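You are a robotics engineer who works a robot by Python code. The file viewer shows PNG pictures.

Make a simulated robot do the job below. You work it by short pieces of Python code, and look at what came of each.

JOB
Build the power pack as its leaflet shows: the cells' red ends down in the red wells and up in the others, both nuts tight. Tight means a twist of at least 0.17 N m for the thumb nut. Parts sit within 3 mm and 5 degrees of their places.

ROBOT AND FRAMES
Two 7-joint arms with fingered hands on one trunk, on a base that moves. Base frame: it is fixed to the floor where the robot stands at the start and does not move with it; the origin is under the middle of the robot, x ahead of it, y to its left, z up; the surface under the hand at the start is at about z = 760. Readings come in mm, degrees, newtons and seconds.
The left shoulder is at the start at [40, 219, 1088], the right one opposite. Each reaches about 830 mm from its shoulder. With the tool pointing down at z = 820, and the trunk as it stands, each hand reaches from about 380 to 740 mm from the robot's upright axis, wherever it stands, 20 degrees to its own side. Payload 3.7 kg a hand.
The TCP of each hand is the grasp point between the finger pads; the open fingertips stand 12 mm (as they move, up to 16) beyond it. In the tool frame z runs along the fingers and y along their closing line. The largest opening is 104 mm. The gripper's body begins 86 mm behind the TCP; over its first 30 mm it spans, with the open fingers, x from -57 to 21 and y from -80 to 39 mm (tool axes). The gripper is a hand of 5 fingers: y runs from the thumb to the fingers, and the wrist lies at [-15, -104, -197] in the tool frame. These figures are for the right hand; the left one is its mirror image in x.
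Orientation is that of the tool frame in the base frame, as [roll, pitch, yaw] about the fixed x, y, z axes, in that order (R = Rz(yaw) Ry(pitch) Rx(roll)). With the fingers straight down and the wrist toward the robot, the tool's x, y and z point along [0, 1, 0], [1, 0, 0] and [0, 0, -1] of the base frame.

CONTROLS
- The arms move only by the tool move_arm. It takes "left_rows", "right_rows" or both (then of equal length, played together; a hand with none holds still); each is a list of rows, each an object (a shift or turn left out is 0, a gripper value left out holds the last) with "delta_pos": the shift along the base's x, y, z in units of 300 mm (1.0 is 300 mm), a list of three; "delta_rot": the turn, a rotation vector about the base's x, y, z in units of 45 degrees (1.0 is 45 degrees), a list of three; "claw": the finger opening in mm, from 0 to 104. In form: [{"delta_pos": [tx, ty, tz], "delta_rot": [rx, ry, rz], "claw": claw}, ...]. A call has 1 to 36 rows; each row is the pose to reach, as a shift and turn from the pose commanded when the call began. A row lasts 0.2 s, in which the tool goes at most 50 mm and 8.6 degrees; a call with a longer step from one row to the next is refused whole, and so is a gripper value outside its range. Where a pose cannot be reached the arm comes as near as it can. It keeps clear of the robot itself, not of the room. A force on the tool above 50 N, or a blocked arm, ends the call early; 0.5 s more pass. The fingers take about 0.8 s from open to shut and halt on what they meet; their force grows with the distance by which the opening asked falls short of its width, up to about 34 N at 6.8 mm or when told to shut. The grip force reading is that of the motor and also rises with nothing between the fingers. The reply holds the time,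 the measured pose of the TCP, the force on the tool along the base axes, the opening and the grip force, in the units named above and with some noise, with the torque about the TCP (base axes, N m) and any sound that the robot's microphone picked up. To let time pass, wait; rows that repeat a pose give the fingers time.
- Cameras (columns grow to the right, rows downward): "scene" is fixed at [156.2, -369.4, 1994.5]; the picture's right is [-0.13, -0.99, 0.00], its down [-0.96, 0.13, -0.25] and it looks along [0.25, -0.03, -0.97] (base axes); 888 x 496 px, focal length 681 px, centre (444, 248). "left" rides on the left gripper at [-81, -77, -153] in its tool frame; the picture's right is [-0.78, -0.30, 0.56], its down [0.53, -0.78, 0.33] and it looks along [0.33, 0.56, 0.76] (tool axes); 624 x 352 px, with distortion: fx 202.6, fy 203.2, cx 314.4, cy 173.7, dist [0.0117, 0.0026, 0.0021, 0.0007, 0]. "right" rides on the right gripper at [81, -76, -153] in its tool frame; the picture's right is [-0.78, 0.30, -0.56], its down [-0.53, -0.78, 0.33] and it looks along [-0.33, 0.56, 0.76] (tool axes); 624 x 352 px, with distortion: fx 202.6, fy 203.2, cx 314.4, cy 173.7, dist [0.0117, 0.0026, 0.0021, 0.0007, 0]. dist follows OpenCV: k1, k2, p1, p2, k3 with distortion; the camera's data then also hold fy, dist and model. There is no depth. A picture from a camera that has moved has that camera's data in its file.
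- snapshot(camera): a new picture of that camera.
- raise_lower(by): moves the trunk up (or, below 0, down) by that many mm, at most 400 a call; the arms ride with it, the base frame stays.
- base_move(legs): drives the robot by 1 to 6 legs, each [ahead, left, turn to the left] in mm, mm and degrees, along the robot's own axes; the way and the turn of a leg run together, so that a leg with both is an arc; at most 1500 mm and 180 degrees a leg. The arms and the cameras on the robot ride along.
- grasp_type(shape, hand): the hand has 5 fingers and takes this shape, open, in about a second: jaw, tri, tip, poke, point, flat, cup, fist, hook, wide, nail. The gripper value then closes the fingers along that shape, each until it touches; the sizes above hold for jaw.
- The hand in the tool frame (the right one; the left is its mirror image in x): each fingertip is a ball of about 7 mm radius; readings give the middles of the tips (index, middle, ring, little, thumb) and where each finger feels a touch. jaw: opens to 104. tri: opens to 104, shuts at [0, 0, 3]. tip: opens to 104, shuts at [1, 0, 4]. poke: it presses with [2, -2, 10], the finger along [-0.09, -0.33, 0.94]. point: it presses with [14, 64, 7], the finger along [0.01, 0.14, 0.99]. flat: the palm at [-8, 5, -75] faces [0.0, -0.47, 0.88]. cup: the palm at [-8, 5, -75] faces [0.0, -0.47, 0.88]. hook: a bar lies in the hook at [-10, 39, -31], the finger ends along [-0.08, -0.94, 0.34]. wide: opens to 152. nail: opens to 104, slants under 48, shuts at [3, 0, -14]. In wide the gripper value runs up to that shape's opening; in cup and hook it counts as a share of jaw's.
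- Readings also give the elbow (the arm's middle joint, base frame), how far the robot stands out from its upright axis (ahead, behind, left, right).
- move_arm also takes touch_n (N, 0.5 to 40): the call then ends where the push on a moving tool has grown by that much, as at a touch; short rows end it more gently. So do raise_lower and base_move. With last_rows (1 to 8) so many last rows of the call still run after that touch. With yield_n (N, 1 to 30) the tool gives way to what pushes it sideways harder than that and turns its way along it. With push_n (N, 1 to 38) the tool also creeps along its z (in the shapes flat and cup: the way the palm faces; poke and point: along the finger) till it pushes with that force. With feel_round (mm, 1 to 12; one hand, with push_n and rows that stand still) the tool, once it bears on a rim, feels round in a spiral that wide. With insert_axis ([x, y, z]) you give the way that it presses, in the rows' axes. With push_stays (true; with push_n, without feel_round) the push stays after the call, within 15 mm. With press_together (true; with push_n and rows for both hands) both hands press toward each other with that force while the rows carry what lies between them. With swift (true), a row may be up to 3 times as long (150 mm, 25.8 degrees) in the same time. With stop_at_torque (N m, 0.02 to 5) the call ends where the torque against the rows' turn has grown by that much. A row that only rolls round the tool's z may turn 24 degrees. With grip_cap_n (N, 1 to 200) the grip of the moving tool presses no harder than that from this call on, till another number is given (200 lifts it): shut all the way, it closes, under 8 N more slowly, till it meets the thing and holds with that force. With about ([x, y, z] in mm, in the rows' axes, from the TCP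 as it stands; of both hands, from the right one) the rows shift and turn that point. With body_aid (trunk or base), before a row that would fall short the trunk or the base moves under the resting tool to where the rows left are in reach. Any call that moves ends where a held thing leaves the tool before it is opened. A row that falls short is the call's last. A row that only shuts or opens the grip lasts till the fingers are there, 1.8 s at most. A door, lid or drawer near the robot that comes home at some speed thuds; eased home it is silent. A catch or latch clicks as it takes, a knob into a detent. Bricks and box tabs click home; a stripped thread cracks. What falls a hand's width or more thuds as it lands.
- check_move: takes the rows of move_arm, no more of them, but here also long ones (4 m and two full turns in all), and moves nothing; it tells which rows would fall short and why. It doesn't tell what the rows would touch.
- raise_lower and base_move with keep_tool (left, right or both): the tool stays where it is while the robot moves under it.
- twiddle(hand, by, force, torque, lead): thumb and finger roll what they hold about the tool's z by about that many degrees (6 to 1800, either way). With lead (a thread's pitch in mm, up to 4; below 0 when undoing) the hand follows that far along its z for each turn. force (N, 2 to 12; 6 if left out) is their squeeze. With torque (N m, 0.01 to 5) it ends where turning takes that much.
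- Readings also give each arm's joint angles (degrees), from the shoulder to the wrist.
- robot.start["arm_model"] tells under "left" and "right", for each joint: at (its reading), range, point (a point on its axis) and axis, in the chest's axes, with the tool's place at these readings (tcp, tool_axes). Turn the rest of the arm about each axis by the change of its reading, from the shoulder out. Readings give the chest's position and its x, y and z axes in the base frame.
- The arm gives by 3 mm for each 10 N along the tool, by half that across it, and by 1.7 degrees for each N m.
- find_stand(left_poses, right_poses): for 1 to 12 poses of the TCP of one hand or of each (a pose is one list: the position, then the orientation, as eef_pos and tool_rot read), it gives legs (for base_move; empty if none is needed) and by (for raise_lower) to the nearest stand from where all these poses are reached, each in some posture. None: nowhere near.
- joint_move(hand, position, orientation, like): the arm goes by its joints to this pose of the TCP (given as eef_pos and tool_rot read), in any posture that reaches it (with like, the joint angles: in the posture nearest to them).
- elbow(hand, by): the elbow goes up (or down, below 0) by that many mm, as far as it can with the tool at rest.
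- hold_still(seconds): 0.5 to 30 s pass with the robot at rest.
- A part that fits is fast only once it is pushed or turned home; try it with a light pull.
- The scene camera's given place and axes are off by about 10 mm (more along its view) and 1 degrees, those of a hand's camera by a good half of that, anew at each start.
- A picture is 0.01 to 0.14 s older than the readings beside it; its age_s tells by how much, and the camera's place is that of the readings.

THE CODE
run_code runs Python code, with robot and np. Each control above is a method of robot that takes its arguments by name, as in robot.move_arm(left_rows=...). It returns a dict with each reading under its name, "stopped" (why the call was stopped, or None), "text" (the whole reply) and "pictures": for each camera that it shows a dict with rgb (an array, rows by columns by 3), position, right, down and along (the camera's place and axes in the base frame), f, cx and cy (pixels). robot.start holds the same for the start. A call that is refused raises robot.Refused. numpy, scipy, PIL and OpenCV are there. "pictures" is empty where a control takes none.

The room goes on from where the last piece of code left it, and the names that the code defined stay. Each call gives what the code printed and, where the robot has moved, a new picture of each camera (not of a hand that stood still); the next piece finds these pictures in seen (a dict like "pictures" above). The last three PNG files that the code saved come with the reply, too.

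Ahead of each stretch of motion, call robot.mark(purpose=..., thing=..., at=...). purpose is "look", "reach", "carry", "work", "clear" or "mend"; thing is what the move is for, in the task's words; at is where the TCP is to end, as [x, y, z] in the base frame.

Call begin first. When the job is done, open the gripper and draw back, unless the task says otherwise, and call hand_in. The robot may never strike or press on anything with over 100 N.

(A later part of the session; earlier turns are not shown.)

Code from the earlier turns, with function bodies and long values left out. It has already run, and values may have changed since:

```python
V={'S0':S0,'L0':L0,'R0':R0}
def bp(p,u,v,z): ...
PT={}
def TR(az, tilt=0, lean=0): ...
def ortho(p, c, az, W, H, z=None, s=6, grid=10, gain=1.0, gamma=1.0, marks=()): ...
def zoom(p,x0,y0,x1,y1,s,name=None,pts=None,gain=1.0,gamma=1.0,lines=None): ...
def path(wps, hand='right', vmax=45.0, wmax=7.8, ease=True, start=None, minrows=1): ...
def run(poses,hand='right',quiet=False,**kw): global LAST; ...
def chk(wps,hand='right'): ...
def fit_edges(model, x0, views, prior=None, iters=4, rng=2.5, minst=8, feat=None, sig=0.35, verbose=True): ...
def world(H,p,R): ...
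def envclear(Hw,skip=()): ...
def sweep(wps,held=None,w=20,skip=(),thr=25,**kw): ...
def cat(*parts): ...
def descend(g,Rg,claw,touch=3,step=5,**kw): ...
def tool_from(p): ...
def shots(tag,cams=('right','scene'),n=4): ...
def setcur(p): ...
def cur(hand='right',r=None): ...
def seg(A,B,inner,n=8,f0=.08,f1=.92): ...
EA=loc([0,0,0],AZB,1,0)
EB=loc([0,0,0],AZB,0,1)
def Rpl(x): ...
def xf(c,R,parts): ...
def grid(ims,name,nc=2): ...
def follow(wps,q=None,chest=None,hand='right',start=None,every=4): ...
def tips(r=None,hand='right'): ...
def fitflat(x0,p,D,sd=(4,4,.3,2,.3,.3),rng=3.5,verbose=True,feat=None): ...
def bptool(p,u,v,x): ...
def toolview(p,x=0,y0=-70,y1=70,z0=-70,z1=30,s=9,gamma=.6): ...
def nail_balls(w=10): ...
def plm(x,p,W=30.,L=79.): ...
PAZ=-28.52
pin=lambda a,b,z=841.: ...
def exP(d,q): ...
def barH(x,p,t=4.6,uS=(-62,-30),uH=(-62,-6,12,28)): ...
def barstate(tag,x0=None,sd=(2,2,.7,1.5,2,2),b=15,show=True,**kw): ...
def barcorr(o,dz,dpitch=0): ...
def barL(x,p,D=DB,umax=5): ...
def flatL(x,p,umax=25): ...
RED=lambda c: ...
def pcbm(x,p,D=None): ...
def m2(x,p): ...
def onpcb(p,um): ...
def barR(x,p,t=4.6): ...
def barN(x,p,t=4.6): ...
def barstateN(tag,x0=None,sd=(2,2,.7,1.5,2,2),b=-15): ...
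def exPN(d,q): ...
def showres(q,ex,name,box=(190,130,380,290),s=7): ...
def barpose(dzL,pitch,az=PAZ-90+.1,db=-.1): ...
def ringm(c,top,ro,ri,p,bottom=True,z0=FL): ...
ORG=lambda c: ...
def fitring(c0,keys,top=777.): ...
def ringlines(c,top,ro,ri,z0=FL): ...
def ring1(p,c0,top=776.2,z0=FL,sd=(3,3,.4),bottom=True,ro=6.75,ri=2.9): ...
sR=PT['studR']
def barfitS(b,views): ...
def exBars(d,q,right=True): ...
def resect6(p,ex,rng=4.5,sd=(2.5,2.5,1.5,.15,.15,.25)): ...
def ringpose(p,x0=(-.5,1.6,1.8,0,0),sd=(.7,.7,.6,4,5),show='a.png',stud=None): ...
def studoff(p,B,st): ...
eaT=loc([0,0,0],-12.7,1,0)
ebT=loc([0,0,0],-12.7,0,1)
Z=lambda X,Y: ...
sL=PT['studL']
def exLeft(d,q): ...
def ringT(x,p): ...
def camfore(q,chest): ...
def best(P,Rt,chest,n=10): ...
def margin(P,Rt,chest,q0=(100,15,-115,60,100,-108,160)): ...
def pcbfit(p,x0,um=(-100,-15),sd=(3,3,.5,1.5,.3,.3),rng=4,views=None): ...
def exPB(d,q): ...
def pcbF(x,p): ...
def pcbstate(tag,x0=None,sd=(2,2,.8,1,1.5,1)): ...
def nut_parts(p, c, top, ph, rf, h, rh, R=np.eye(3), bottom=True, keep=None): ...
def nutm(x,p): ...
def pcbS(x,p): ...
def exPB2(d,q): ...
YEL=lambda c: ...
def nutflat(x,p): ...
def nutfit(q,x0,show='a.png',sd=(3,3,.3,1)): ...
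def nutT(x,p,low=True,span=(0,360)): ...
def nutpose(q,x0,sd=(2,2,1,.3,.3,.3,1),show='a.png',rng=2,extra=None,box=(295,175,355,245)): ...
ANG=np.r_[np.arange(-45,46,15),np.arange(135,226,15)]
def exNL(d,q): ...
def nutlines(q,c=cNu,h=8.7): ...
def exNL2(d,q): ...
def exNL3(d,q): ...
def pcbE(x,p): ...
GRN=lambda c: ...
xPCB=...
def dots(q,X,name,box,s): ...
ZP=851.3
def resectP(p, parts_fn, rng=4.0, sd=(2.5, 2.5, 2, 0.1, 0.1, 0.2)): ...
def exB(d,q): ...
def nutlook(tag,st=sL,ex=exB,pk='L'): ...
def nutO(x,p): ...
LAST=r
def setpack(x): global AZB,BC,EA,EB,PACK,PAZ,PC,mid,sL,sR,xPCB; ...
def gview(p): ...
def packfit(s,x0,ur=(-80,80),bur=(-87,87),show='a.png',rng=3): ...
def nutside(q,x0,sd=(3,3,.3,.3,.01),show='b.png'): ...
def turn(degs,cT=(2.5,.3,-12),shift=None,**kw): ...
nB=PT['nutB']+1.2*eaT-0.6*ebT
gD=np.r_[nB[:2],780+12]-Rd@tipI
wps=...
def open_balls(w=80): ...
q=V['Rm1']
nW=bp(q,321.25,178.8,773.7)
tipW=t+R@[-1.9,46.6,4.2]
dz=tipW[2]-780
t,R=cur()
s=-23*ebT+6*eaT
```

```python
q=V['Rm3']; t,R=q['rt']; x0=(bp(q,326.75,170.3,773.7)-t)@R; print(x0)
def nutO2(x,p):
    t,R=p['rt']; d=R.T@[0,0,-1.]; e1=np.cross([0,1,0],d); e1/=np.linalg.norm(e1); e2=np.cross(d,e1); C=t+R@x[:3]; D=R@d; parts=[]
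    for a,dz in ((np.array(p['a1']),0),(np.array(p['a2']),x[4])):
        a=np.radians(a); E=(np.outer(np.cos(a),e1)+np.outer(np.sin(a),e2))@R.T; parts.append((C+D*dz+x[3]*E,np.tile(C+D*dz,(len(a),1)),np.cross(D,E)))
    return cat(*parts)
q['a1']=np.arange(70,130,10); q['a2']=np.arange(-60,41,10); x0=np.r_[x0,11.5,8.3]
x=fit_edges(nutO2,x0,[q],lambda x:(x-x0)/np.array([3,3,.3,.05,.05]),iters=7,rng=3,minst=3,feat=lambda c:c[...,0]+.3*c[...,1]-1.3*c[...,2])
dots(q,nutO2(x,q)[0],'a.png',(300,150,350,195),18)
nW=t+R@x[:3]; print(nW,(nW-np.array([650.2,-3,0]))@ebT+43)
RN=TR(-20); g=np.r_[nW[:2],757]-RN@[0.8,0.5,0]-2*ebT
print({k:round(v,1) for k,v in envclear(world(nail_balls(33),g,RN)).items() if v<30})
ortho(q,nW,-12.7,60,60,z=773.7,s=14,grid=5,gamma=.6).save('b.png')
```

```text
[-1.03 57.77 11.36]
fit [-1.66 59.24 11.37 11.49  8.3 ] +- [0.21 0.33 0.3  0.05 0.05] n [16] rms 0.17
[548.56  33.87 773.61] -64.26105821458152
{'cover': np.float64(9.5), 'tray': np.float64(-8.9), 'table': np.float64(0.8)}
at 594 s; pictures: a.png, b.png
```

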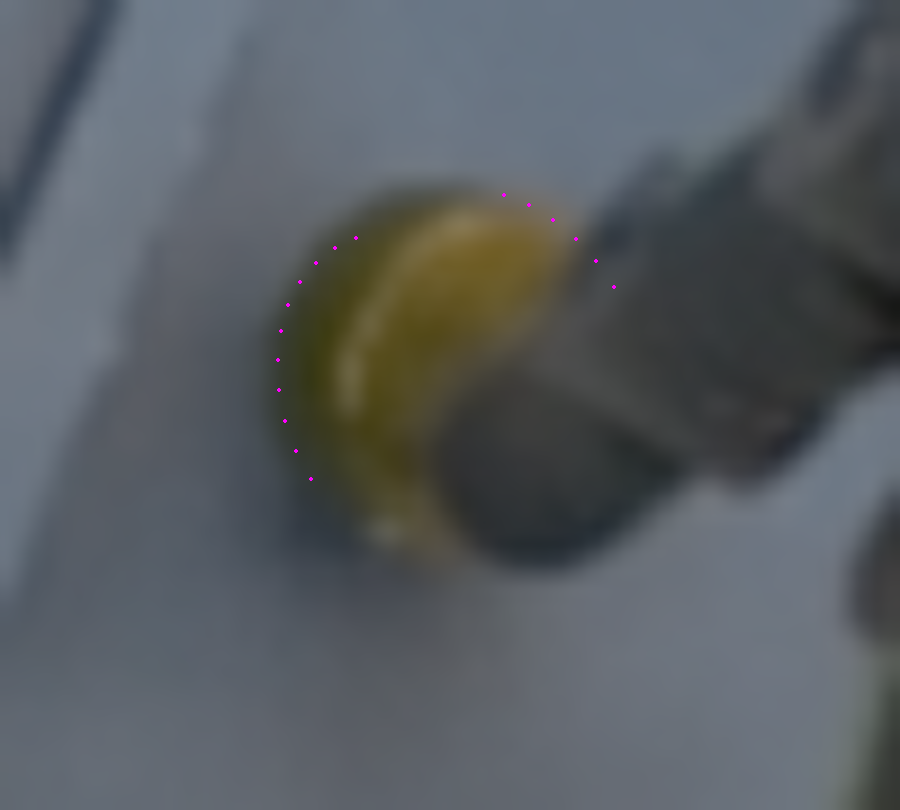

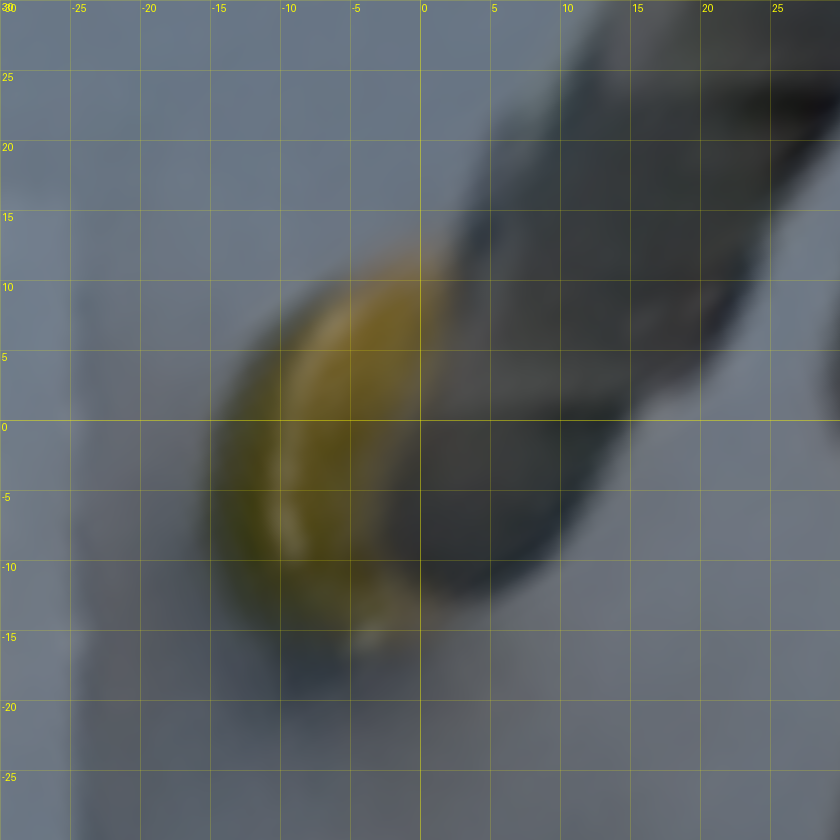

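```python
t,R=cur(); g=np.r_[nW[:2],775]-RN@[0.8,0.5,0]-4*ebT
robot.mark(purpose='reach',thing='thumb nut',at=[float(v) for v in np.r_[g[:2],757]])
wps=[(t+[2,0,9],R,80),(t+(g-t)*[.45,.45,0]+[0,0,8],TR(-16,0,-1.5),34),(g,RN,34)]
r=run(path(wps,vmax=14),touch_n=5)
shots('m4',['right'],4); q=V['Rm4']; t,R=q['rt']; x0=(nW-t)@R; print(x0)
q['angs']=np.arange(-50,230,15); xn=nutpose(q,np.r_[x0,0,0,11.5,8.3],sd=(3,3,.5,.3,.3,.1,.2),rng=4)
```

```text
t 597.0 stopped: None | pos [543.6, 34.9, 776.2] rot [-179.6, 0.3, 70.0] F [-0.1, 0.0, 1.0] T [0.0, -0.01, 0.0] w 34.6 gf 0.1
  q [104.8, 1.3, -113.3, 82.6, 71.1, -77.0, 105.8] tips [2.2, 25.2, -13.5] [2.3, -25.0, -15.4] chest [1.3, 1.8, 993.5]
  >> right joints allow a turn about the tool's z of: [70.0, -150.0]
[0.53 5.07 1.4 ]
fit [ 6.62  5.05  1.76 -0.03 -0.02 11.36  8.22] +- [0.25 0.28 0.47 0.29 0.3  0.07 0.18] n [35] rms 0.24
at 597 s; pictures: scene, right, a.png
```

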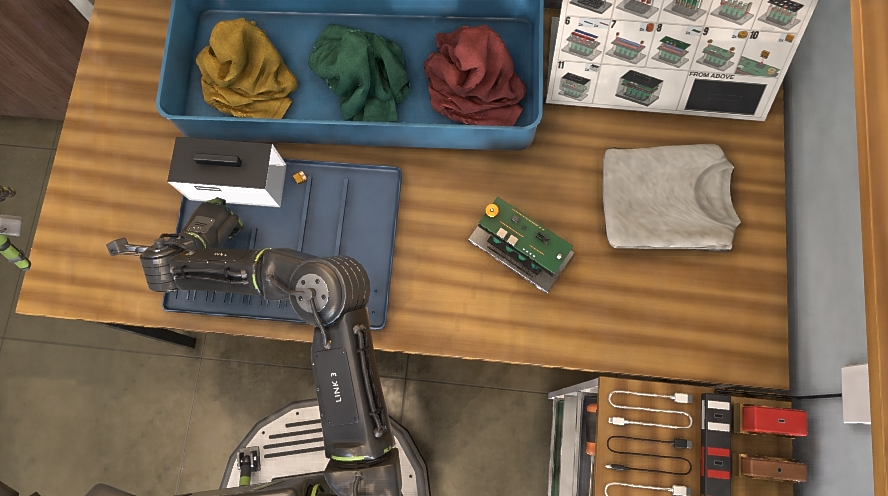

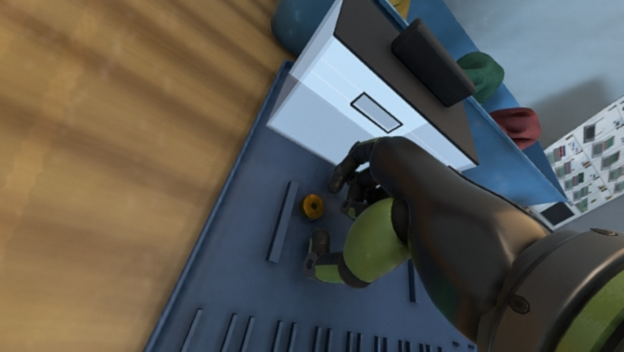

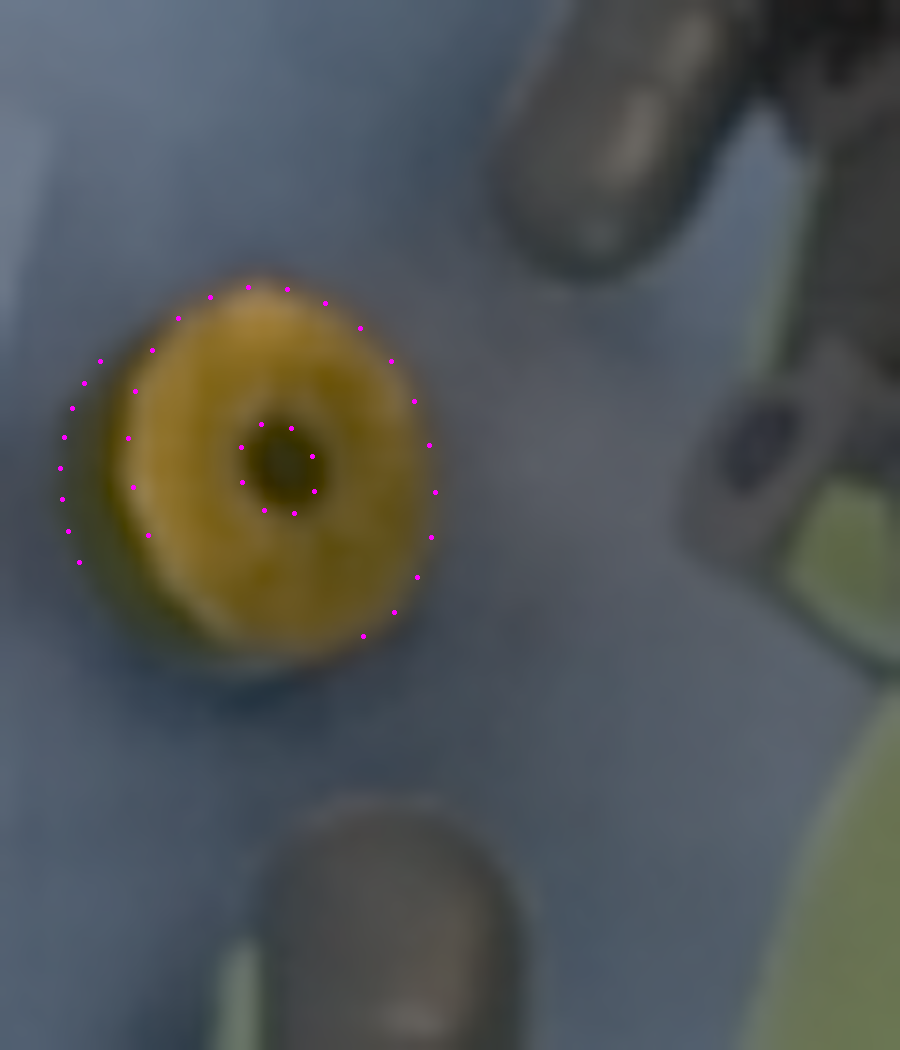

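```python
setcur(q); t,R=cur(); g=t+R@[5.9,3.2,0]; g[2]=754.5
print({k:round(v,1) for k,v in envclear(world(nail_balls(34),g,RN)).items() if v<30})
r=descend(g,RN,34,touch=2,step=3.5)
shots('m5',['right'],3); xn=nutpose(V['Rm5'],[.8,1.5,-16.1,0,0,11.5,8.3],sd=(2,2,.5,.3,.3,.1,.3),rng=3)
```

```text
{'cover': np.float64(7.7), 'tray': np.float64(-9.1), 'table': np.float64(-1.7)}
t 599.0 stopped: stopped in row 6 (right hand): the force on the tool changed by as much as was asked; the commanded pose now lies on the row's line, as far along as the tool got | pos [549.5, 40.7, 758.1] rot [179.4, -0.4, 69.9] F [-0.9, 0.7, 0.2] T [0.0, -0.01, 0.0] w 35.2 gf 0.0
  q [102.5, 0.0, -114.2, 80.8, 68.5, -75.9, 107.2] tips [1.9, 24.4, -14.1] [2.3, -25.0, -15.4] chest [1.2, 1.8, 993.6]
  >> right_touch: [[6.3, 21.8, -6.0], -, -, -, -]
  >> right joints allow a turn about the tool's z of: [60.0, -140.0]
  >> stopped in row 6 (right hand): the force on the tool changed by as much as was asked; the commanded pose now lies on the row's line, as far along as the tool got
fit [ -0.87   2.75 -15.97  -0.    -0.04  11.39   8.24] +- [0.3  0.28 0.46 0.29 0.29 0.07 0.21] n [40] rms 0.22
at 599 s; pictures: scene, right, a.png
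```

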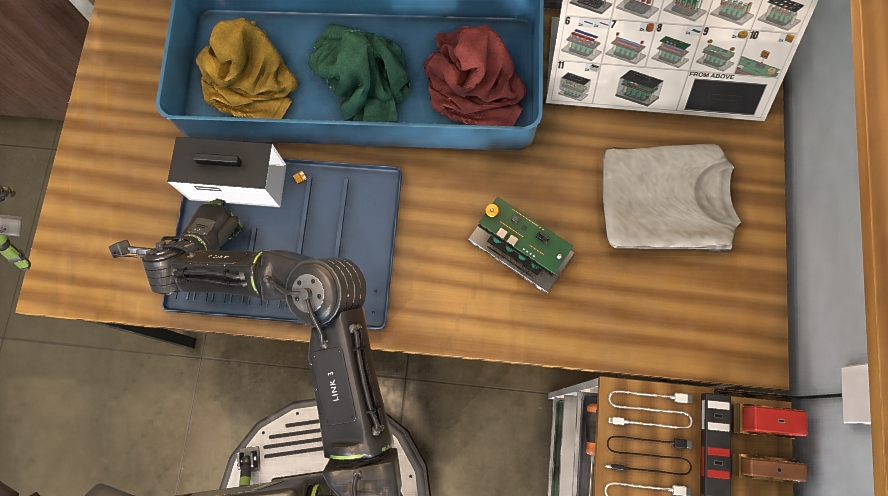

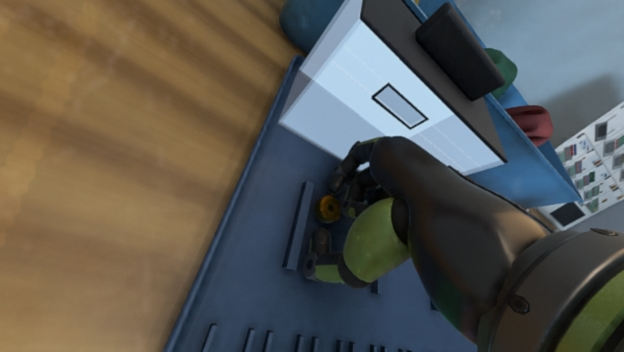

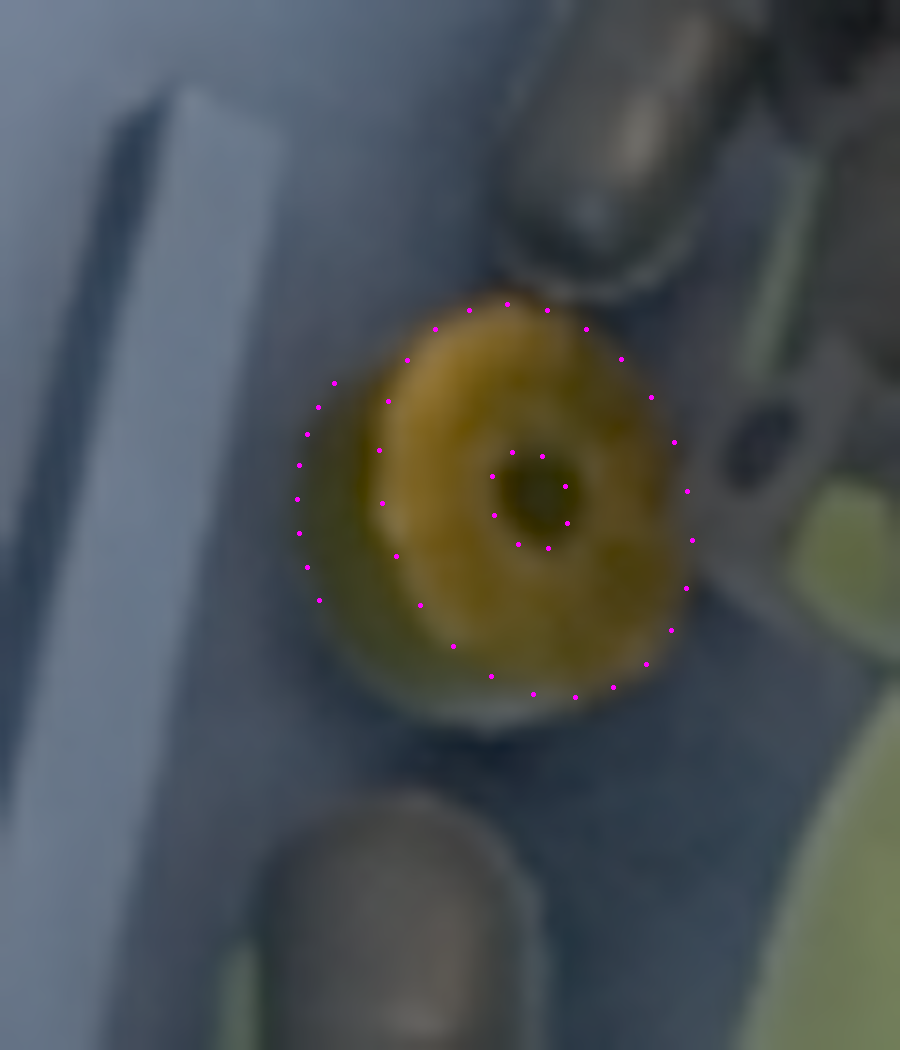

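```python
t,R=cur()
r=run([(t+R@[-1.3,.5,0],R,0)],grip_cap_n=5,push_n=2)
t,R=cur()
robot.mark(purpose='carry',thing='thumb nut',at=[float(v) for v in np.r_[sR[:2],848]])
r=run([(t+[0,0,6],R,None),(t+[-3,0,14],R,None),(t+[-10,-2,22],R,None)])
shots('m6',['right'],3); V['Rm6']['angs']=ANG; xn=nutpose(V['Rm6'],[0.2,.8,-15.8,0,0,11.5,8.3],sd=(2,2,.7,3,3,.05,.2))
```

```text
t 599.7 stopped: None | pos [548.6, 38.7, 756.8] rot [179.5, -0.4, 69.9] F [0.2, 0.0, -0.4] T [0.0, -0.01, 0.03] w 23.4 gf 0.1
  q [102.5, 0.2, -114.3, 81.1, 68.4, -75.9, 107.3] tips [3.4, 17.2, -13.4] [1.6, -20.3, -15.4] chest [1.3, 1.8, 993.6]
  >> right_touch: [[6.5, 12.3, -7.7], -, -, -, -]
  >> right joints allow a turn about the tool's z of: [60.0, -140.0]
t 600.9 stopped: None | pos [538.5, 36.5, 779.9] rot [179.5, -0.4, 69.9] F [-1.1, -0.9, -1.2] T [-0.02, -0.03, -0.01] w 14.5 gf 4.5
  q [104.9, 1.7, -112.4, 84.3, 69.8, -78.1, 107.5] tips [2.5, 12.1, -12.5] [2.9, -19.2, -15.4] chest [1.2, 1.7, 993.6]
  >> right_touch: [[3.7, 8.6, -13.5], -, -, -, [2.8, -14.5, -14.6]]
  >> right joints allow a turn about the tool's z of: [70.0, -150.0]
fit [  1.37  -0.24 -14.99  -1.45   0.67  11.46   8.2 ] +- [0.36 0.35 0.61 1.23 1.91 0.05 0.17] n [30] rms 0.27
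at 601 s; pictures: scene, right, a.png
```

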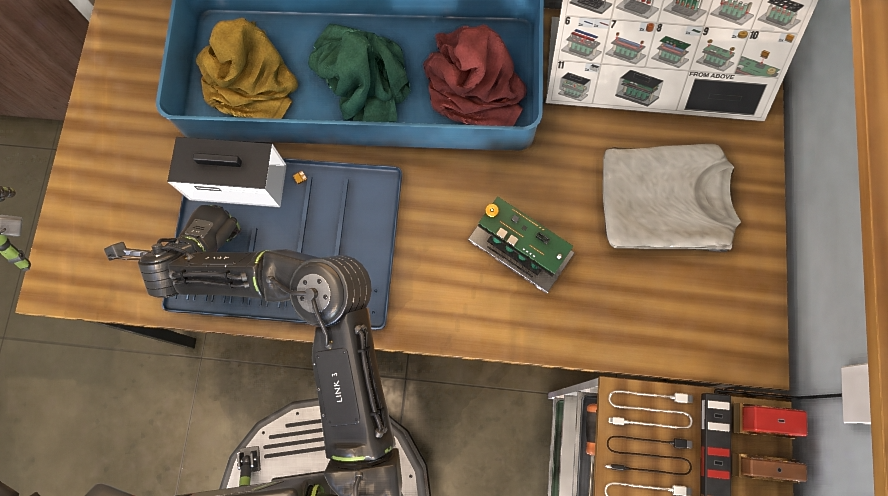

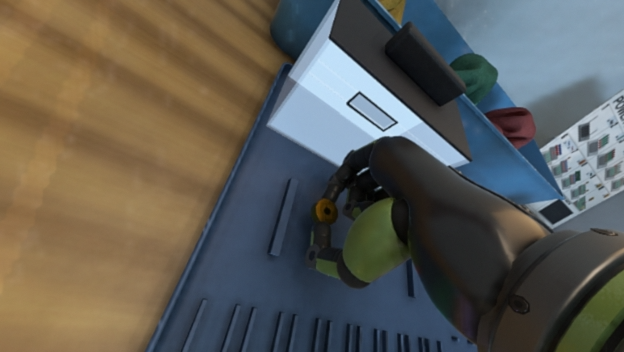

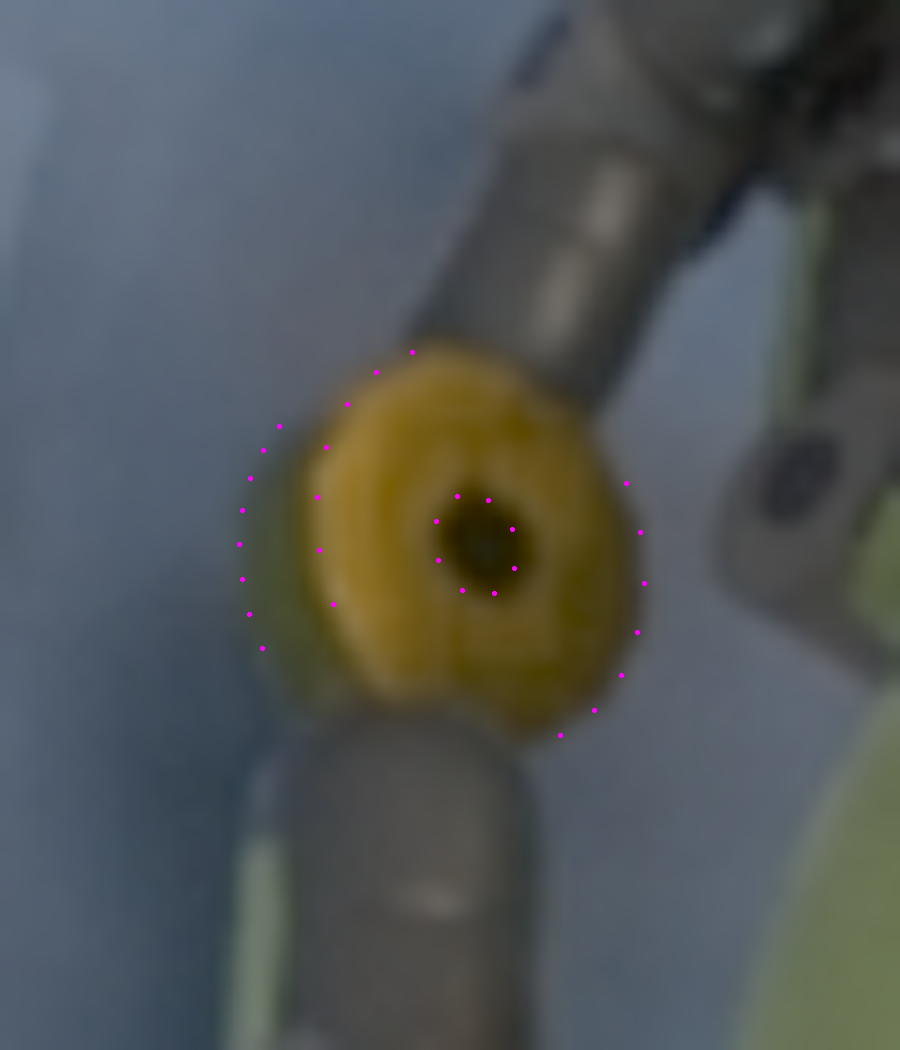

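```python
def own(k):
    p=dict(V[k]); p.pop('dv',None); p['rt']=tool_from(p); return p
for k in ('Rn3','Rm5'):
    p=own(k); p['angs']=np.arange(0,360,15); print(k); nutpose(p,[0,1,-16,0,0,11.5,8.3],sd=(2,2,2,.3,.3,.01,.2),rng=3,show='c.png')
for k,x0 in (('Rn4',[0,1.3]),('Rm6',[.5,-1.3])):
    p=own(k); p['angs']=ANG; print(k); xn=nutpose(p,[*x0,-15.8,0,0,11.45,8.3],sd=(2,2,.3,2,2,.05,.2),show='c.png')
# where the first nut was when on the stud, in the resected frame
setpack([0,0,0])
for k in ('Rn10','Rn11'):
    p=V[k]; t,R=p['rt']; px={'Rn10':(295+537/15-.47,175+510/15-.47),'Rn11':(295+545/15-.47,175+510/15-.47)}[k]
    for z in (-16,-17.5):
        w=bp(p,*px,(t+R@[0,0,z])[2]); print(k,z,(w-sL)@EA,(w-sL)@EB,w[2])
setpack([18.2,-7.05,-14.55]); print(sL,sR,PAZ)
```

```text
Rn3
fit [ -0.24   0.11 -16.11  -0.05   0.01  11.5    8.27] +- [0.43 0.39 0.71 0.29 0.29 0.01 0.17] n [40] rms 0.18
Rm5
fit [ -1.57   3.32 -15.25  -0.    -0.04  11.5    8.28] +- [0.45 0.42 0.74 0.29 0.29 0.01 0.17] n [40] rms 0.22
Rn4
fit [  0.05   1.81 -15.77  -0.5   -0.68  11.44   8.32] +- [0.19 0.21 0.29 0.99 1.52 0.05 0.17] n [30] rms 0.22
Rm6
fit [  1.46  -1.34 -15.67  -1.19   0.54  11.42   8.18] +- [0.19 0.21 0.29 1.06 1.55 0.05 0.17] n [30] rms 0.26
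Rn10 -16 3.112135916247068 2.073199887916853 863.4359289514321
Rn10 -17.5 2.1978027013621246 1.2030746813073319 864.9355453967955
Rn11 -16 3.7297079649718277 2.3669711135876446 861.5068664478437
Rn11 -17.5 2.8135827159906026 1.4987598655276606 863.0064643086422
[ 496.67 -465.14  862.79] [ 401.35 -567.51  862.79] -43.07
at 601 s; pictures: c.png
```

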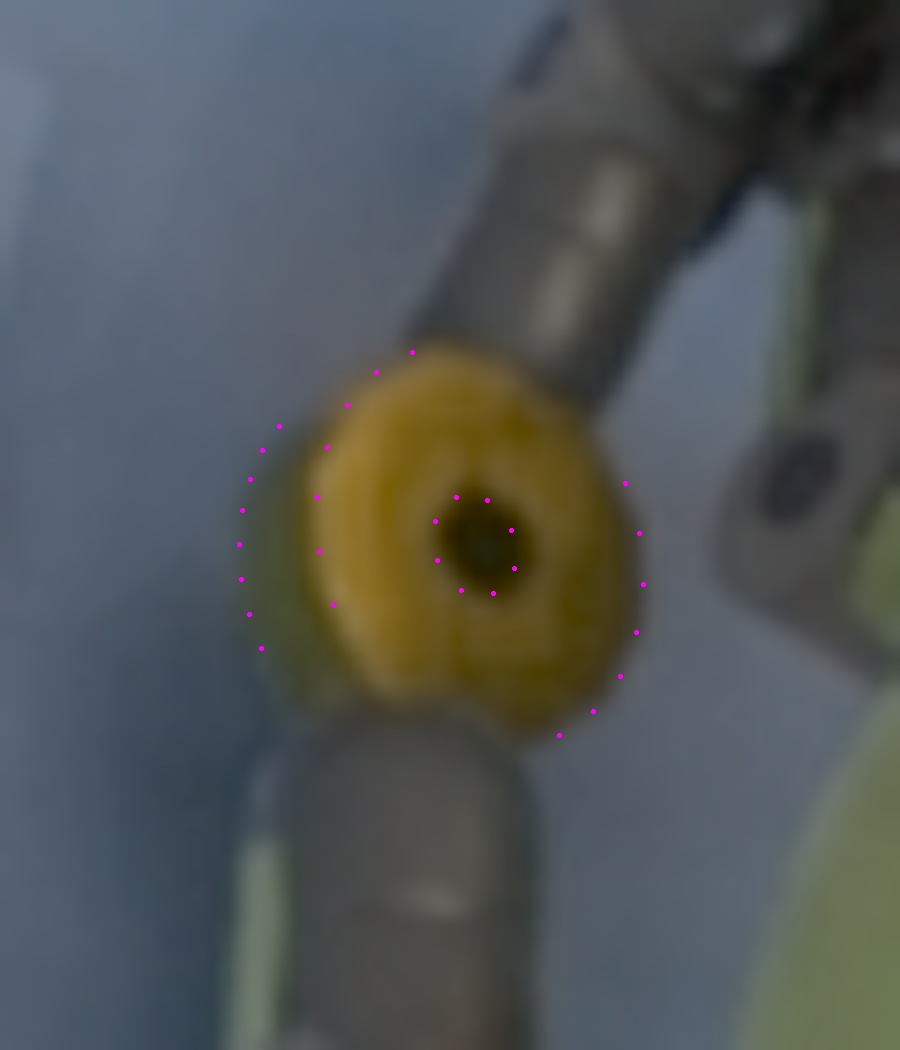

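```python
cNu=np.array([1.5,-1.3,-7.0]); Rg=TR(PAZ); gS=sR+9*EA+3*EB+[0,0,11]-Rg@cNu
wps=[(np.array([505,-20,792.]),TR(-21),None),(np.array([470,-190,800.]),TR(-26),None),(np.array([435,-340,850.]),TR(-33),None),(np.array([410,-480,876.]),TR(-40),None),(gS+[0,15,4],Rg,None),(gS,Rg,None)]
sweep(wps,held=np.array([[0,0,-17,10]]),w=17,thr=25,skip=('tray',)); follow(wps); ps=path(wps,vmax=38); chk(ps)
r=run(ps)
shots('m7',['right','scene'],4); q=V['Rm7']; q['angs']=ANG
zoom(q,170,110,400,300,5,'a.png',gamma=.6,lines=ringlines(sR,862.8,3,2.3,ZP)+[[PT['bsNL'],PT['bsFL'],PT['bsFR'],PT['bsNR'],PT['bsNL']]])
```

```text
clear {'cover': (24.3, 0.01), 'table': (24.9, 0.01), 'socket': (22.2, 0.95), 'studR': (11.9, 1.0), 'pcb': (22.8, 1.0)} rows 16
[ 106.    4. -113.   88.   70.  -78.  108.] err 0.0 elbow [ 347. -220. 1074.] cam-forearm 109
[ 113.   30. -118.  115.   66.  -80.  112.] err 0.0 elbow [ 303. -361. 1098.] cam-forearm 109
[ 124.   59. -124.  126.   64.  -80.   98.] err 0.0 elbow [ 191. -480. 1085.] cam-forearm 109
[ 136.   85. -123.  120.   65.  -87.   71.] err 0.0 elbow [  78. -530. 1019.] cam-forearm 109
[ 138.   97. -120.  103.   61.  -83.   47.] err 0.0 elbow [  33. -532.  972.] cam-forearm 109
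every row is in reach
t 605.7 stopped: None | pos [393.5, -578.9, 866.8] rot [-180.0, 0.1, 46.8] F [-0.1, 0.5, -0.2] T [0.0, 0.0, 0.0] w 15.8 gf 5.1
  q [130.6, 97.2, -112.9, 104.1, 61.6, -83.6, 48.0] tips [2.5, 12.1, -12.5] [2.0, -18.9, -15.7] chest [0.9, -2.2, 995.5]
  >> right_touch: [[3.3, 6.8, -12.6], -, -, -, [1.8, -13.5, -15.8]]
  >> right joints allow a turn about the tool's z of: [120.0, -140.0]
at 606 s; pictures: scene, right, a.png
```

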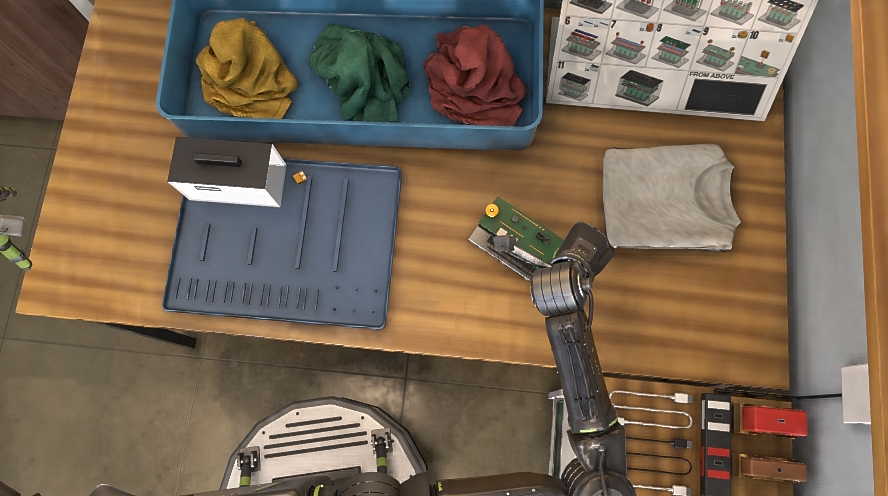

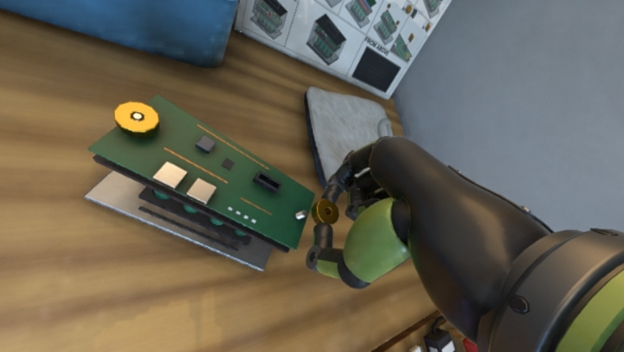

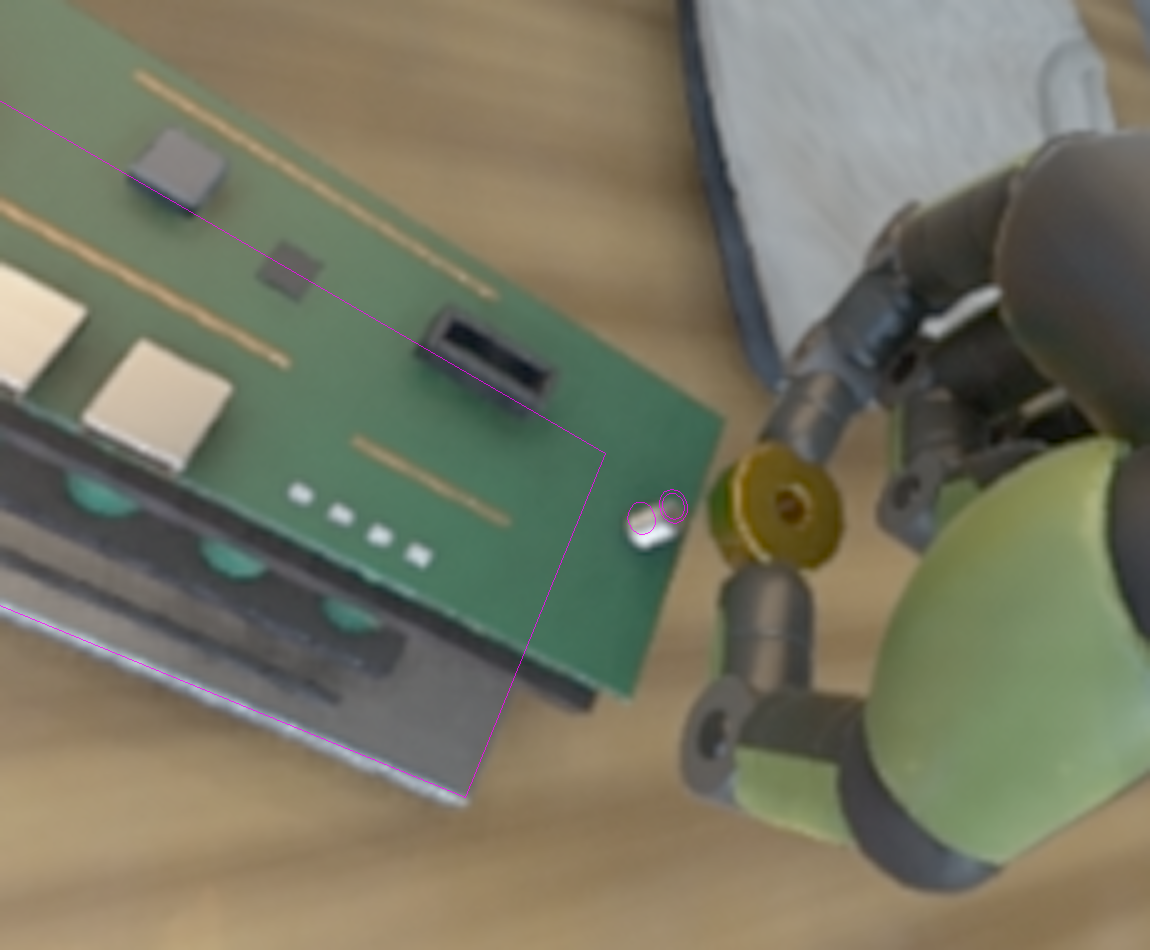

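```python
_pcbE0=pcbE
def pcbE(x,p):
    if p['cam']!='scene' and p.get('pk')=='R':
        c=np.array(x[:3]);R=Rpl(x);L,W=79,30;A=lambda u,v,w=0:np.array([u,v,w],float)
        return xf(c,R,[seg(A(-L,W),A(70,W),A(0,-4),20,.02,.98),seg(A(-L,-W),A(-L,-12),A(4,0),5),seg(A(-L,14),A(-L,W),A(4,0),4),seg(A(-L,-W,-2),A(-45,-W,-2),A(0,4),8),seg(A(0,-W,-2),A(70,-W,-2),A(0,4),12)]+([seg(A(L,-W),A(L,W),A(-4,0),10)] if p.get('re',True) else []))
    return _pcbE0(x,p)
def exBR(d,q): return [seg(PT['bsNL']+d,PT['bsFL']+d,5*EA,6,.03,.35),seg(PT['bsNR']+d,PT['bsFR']+d,-5*EA,6,.03,.28),seg(PT['bsNLb']+d,PT['bsNRb']+d,5*EB,20,.03,.97)]
q['pk']='R'; resectP(q,exBR,rng=4.5); print(q['rt'][0]-tool_from(q)[0]); setcur(q)
dots(q,np.vstack([pcbE(xPCB,q)[0],cat(*exBR(np.zeros(3),q))[0]]),'a.png',(75,85,335,285),4)
zoom(q,285,190,345,235,18,'b.png',gamma=.6,lines=nutlines(q)+ringlines(sR,862.8,3,2.3,ZP))
ortho(q,pin(50,5,0),PAZ,70,40,z=862.8,s=16,grid=5,gamma=.6).save('c.png'); off=studoff(q,cNu,sR)
```

```text
fit [-1.46 -1.64 -2.92  0.08 -0.04  0.06] +- [0.09 0.08 0.14 0.07 0.07 0.06] n [31, 59] rms 0.31
[1.41 1.72 3.04]
ring bottom - stud top (a,b,z) 9.18 1.95 12.78
at 606 s; pictures: a.png, b.png, c.png
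```

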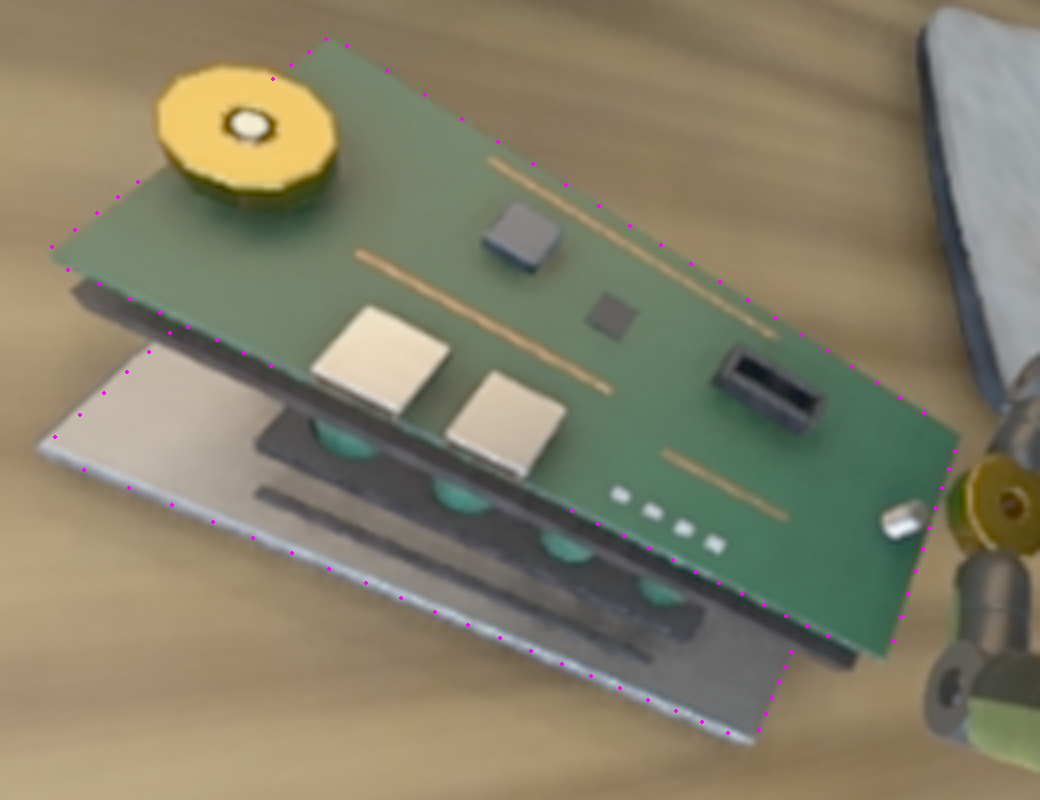

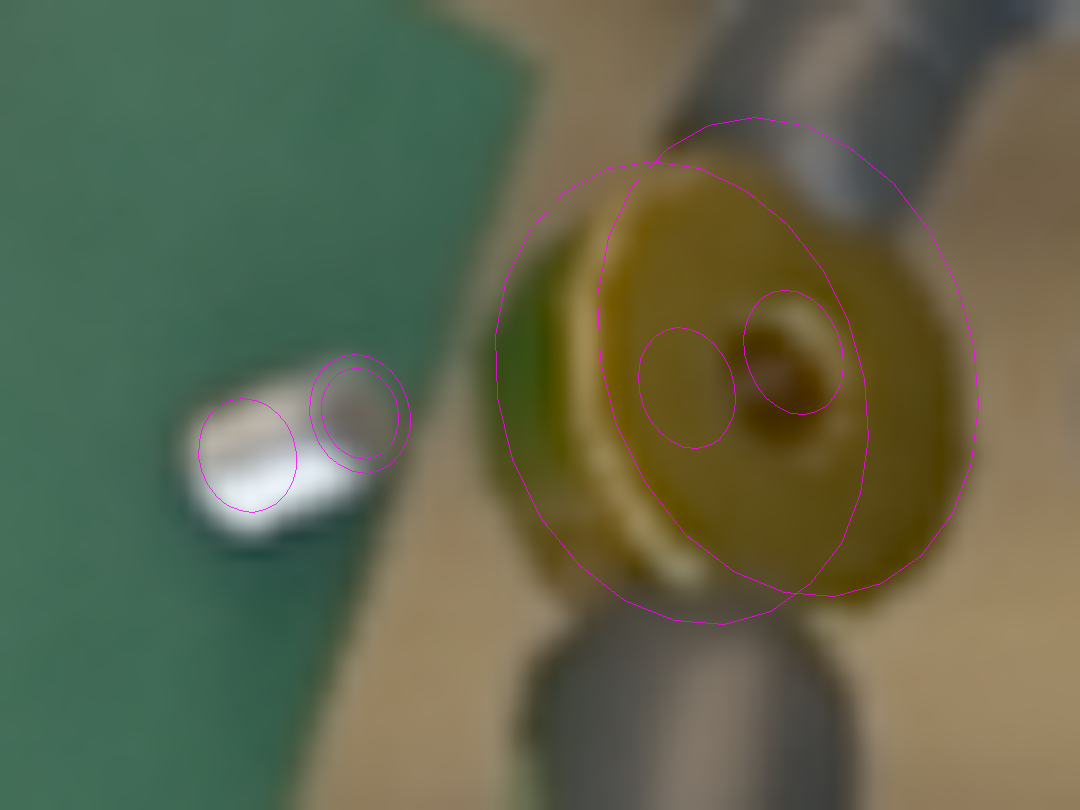

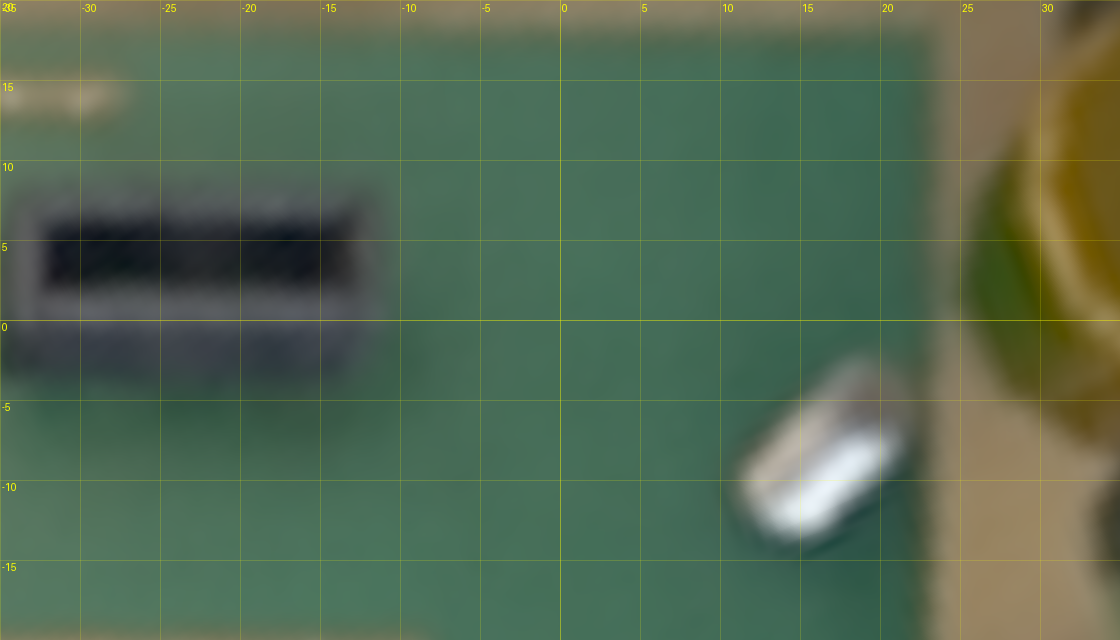

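```python
sRc=sR-0.8*EA-0.2*EB
def nutlines(q,h=8.7):
    c=cNu; t,R=q['rt']; a=np.linspace(0,2*np.pi,25); C=lambda c,r:t+(c+r*np.c_[np.cos(a),np.sin(a),0*a])@R.T
    return [C(c,11.5),C(c,3),C(c-[0,0,h],11.5),C(c-[0,0,h],3)]
def nutlookR(tag):
    shots(tag,['right','scene'],4); q=V['R'+tag]; q['pk']='R'; q['re']=False; resectP(q,exBR,rng=4); setcur(q)
    off=studoff(q,cNu,sRc); print('tcp',q['rt'][0])
    zoom(q,295,180,355,240,15,'b.png',gamma=.6,lines=nutlines(q)+ringlines(sRc,862.8,3,2.3,ZP)); return q,off
off=studoff(q,cNu,sRc); p,R=cur(); s=np.r_[-off[:2],0]; dz=off[2]-2.2
r=run([(p+s*.5-[0,0,dz*.25],R,None),(p+s*.95-[0,0,dz*.65],R,None),(p+s-[0,0,dz],R,None)])
q,off=nutlookR('m8')
```

```text
ring bottom - stud top (a,b,z) 9.98 2.15 12.78
t 606.7 stopped: None | pos [400.0, -569.2, 856.1] rot [-180.0, 0.0, 46.8] F [0.8, 0.1, 0.5] T [0.01, -0.02, -0.02] w 15.8 gf 4.7
  q [129.0, 96.4, -114.1, 105.4, 60.9, -82.0, 51.1] tips [2.5, 12.1, -12.5] [2.0, -18.9, -15.7] chest [0.8, -2.2, 995.5]
  >> right_touch: [[3.4, 7.3, -13.8], -, -, -, [2.0, -13.7, -15.1]]
  >> right joints allow a turn about the tool's z of: [130.0, -140.0]
fit [-2.32 -1.93 -2.11  0.02 -0.11  0.04] +- [0.12 0.08 0.18 0.07 0.07 0.06] n [31, 49] rms 0.29
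ring bottom - stud top (a,b,z) -2.21 -0.14 1.78
tcp [ 403.05 -567.07  857.57]
at 607 s; pictures: scene, right, b.png
```

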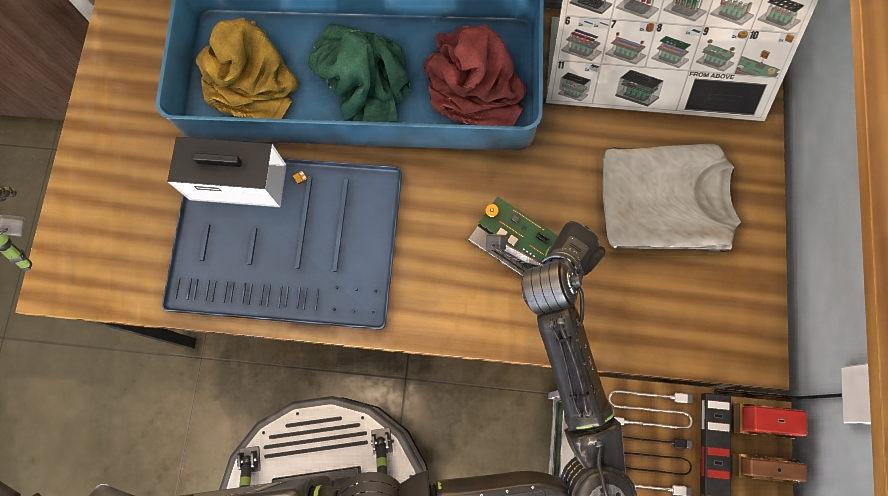

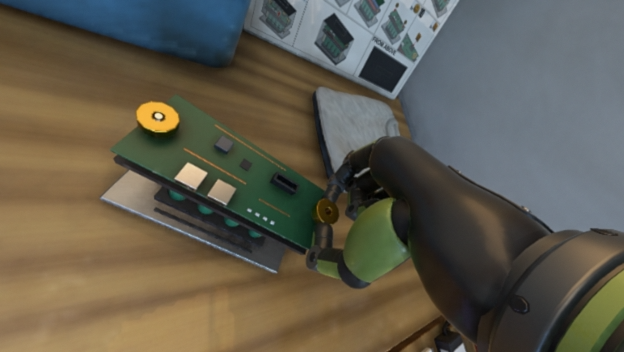

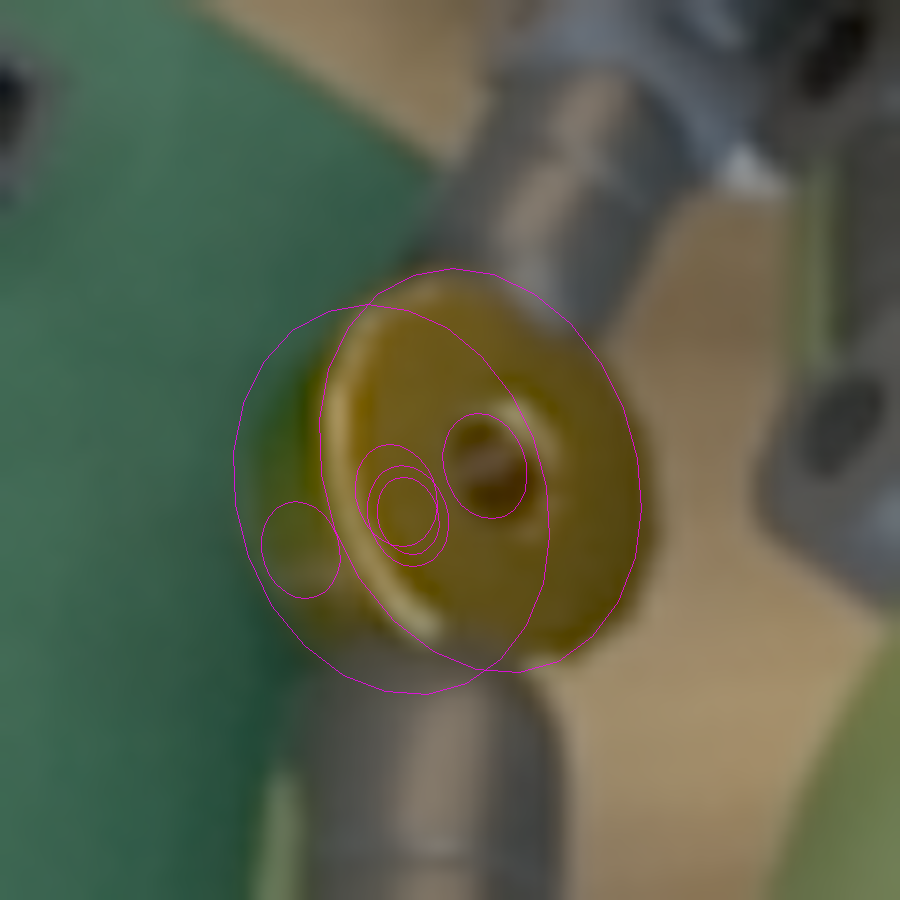

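```python
cNu=np.array([1.0,-1.3,-7.0]); t,R=cur(); s=1.8*EA+0.2*EB
r=run([(t+s-[0,0,z],R,None) for z in (.2,.8,1.8,3,4.5,6.5,8.5,10.5)],touch_n=1.8)
q,off=nutlookR('m9')
```

```text
t 608.1 stopped: stopped in row 5 (right hand): the force on the tool changed by as much as was asked; the commanded pose now lies on the row's line, as far along as the tool got | pos [398.3, -570.3, 855.3] rot [-180.0, 0.0, 46.8] F [-0.8, -0.1, 0.9] T [0.03, 0.02, -0.01] w 15.9 gf 4.9
  q [128.8, 96.6, -113.9, 105.3, 60.9, -81.9, 50.8] tips [2.5, 12.1, -12.5] [2.0, -18.9, -15.7] chest [0.7, -2.0, 995.5]
  >> right_touch: [[2.4, 6.2, -15.0], -, -, -, [2.1, -13.6, -14.8]]
  >> right joints allow a turn about the tool's z of: [130.0, -140.0]
  >> stopped in row 5 (right hand): the force on the tool changed by as much as was asked; the commanded pose now lies on the row's line, as far along as the tool got
fit [-2.32 -1.74 -2.82 -0.   -0.14  0.13] +- [0.12 0.07 0.17 0.07 0.07 0.06] n [31, 49] rms 0.31
ring bottom - stud top (a,b,z) -0.18 -0.25 1.54
tcp [ 401.91 -568.11  857.33]
at 608 s; pictures: scene, b.png
```

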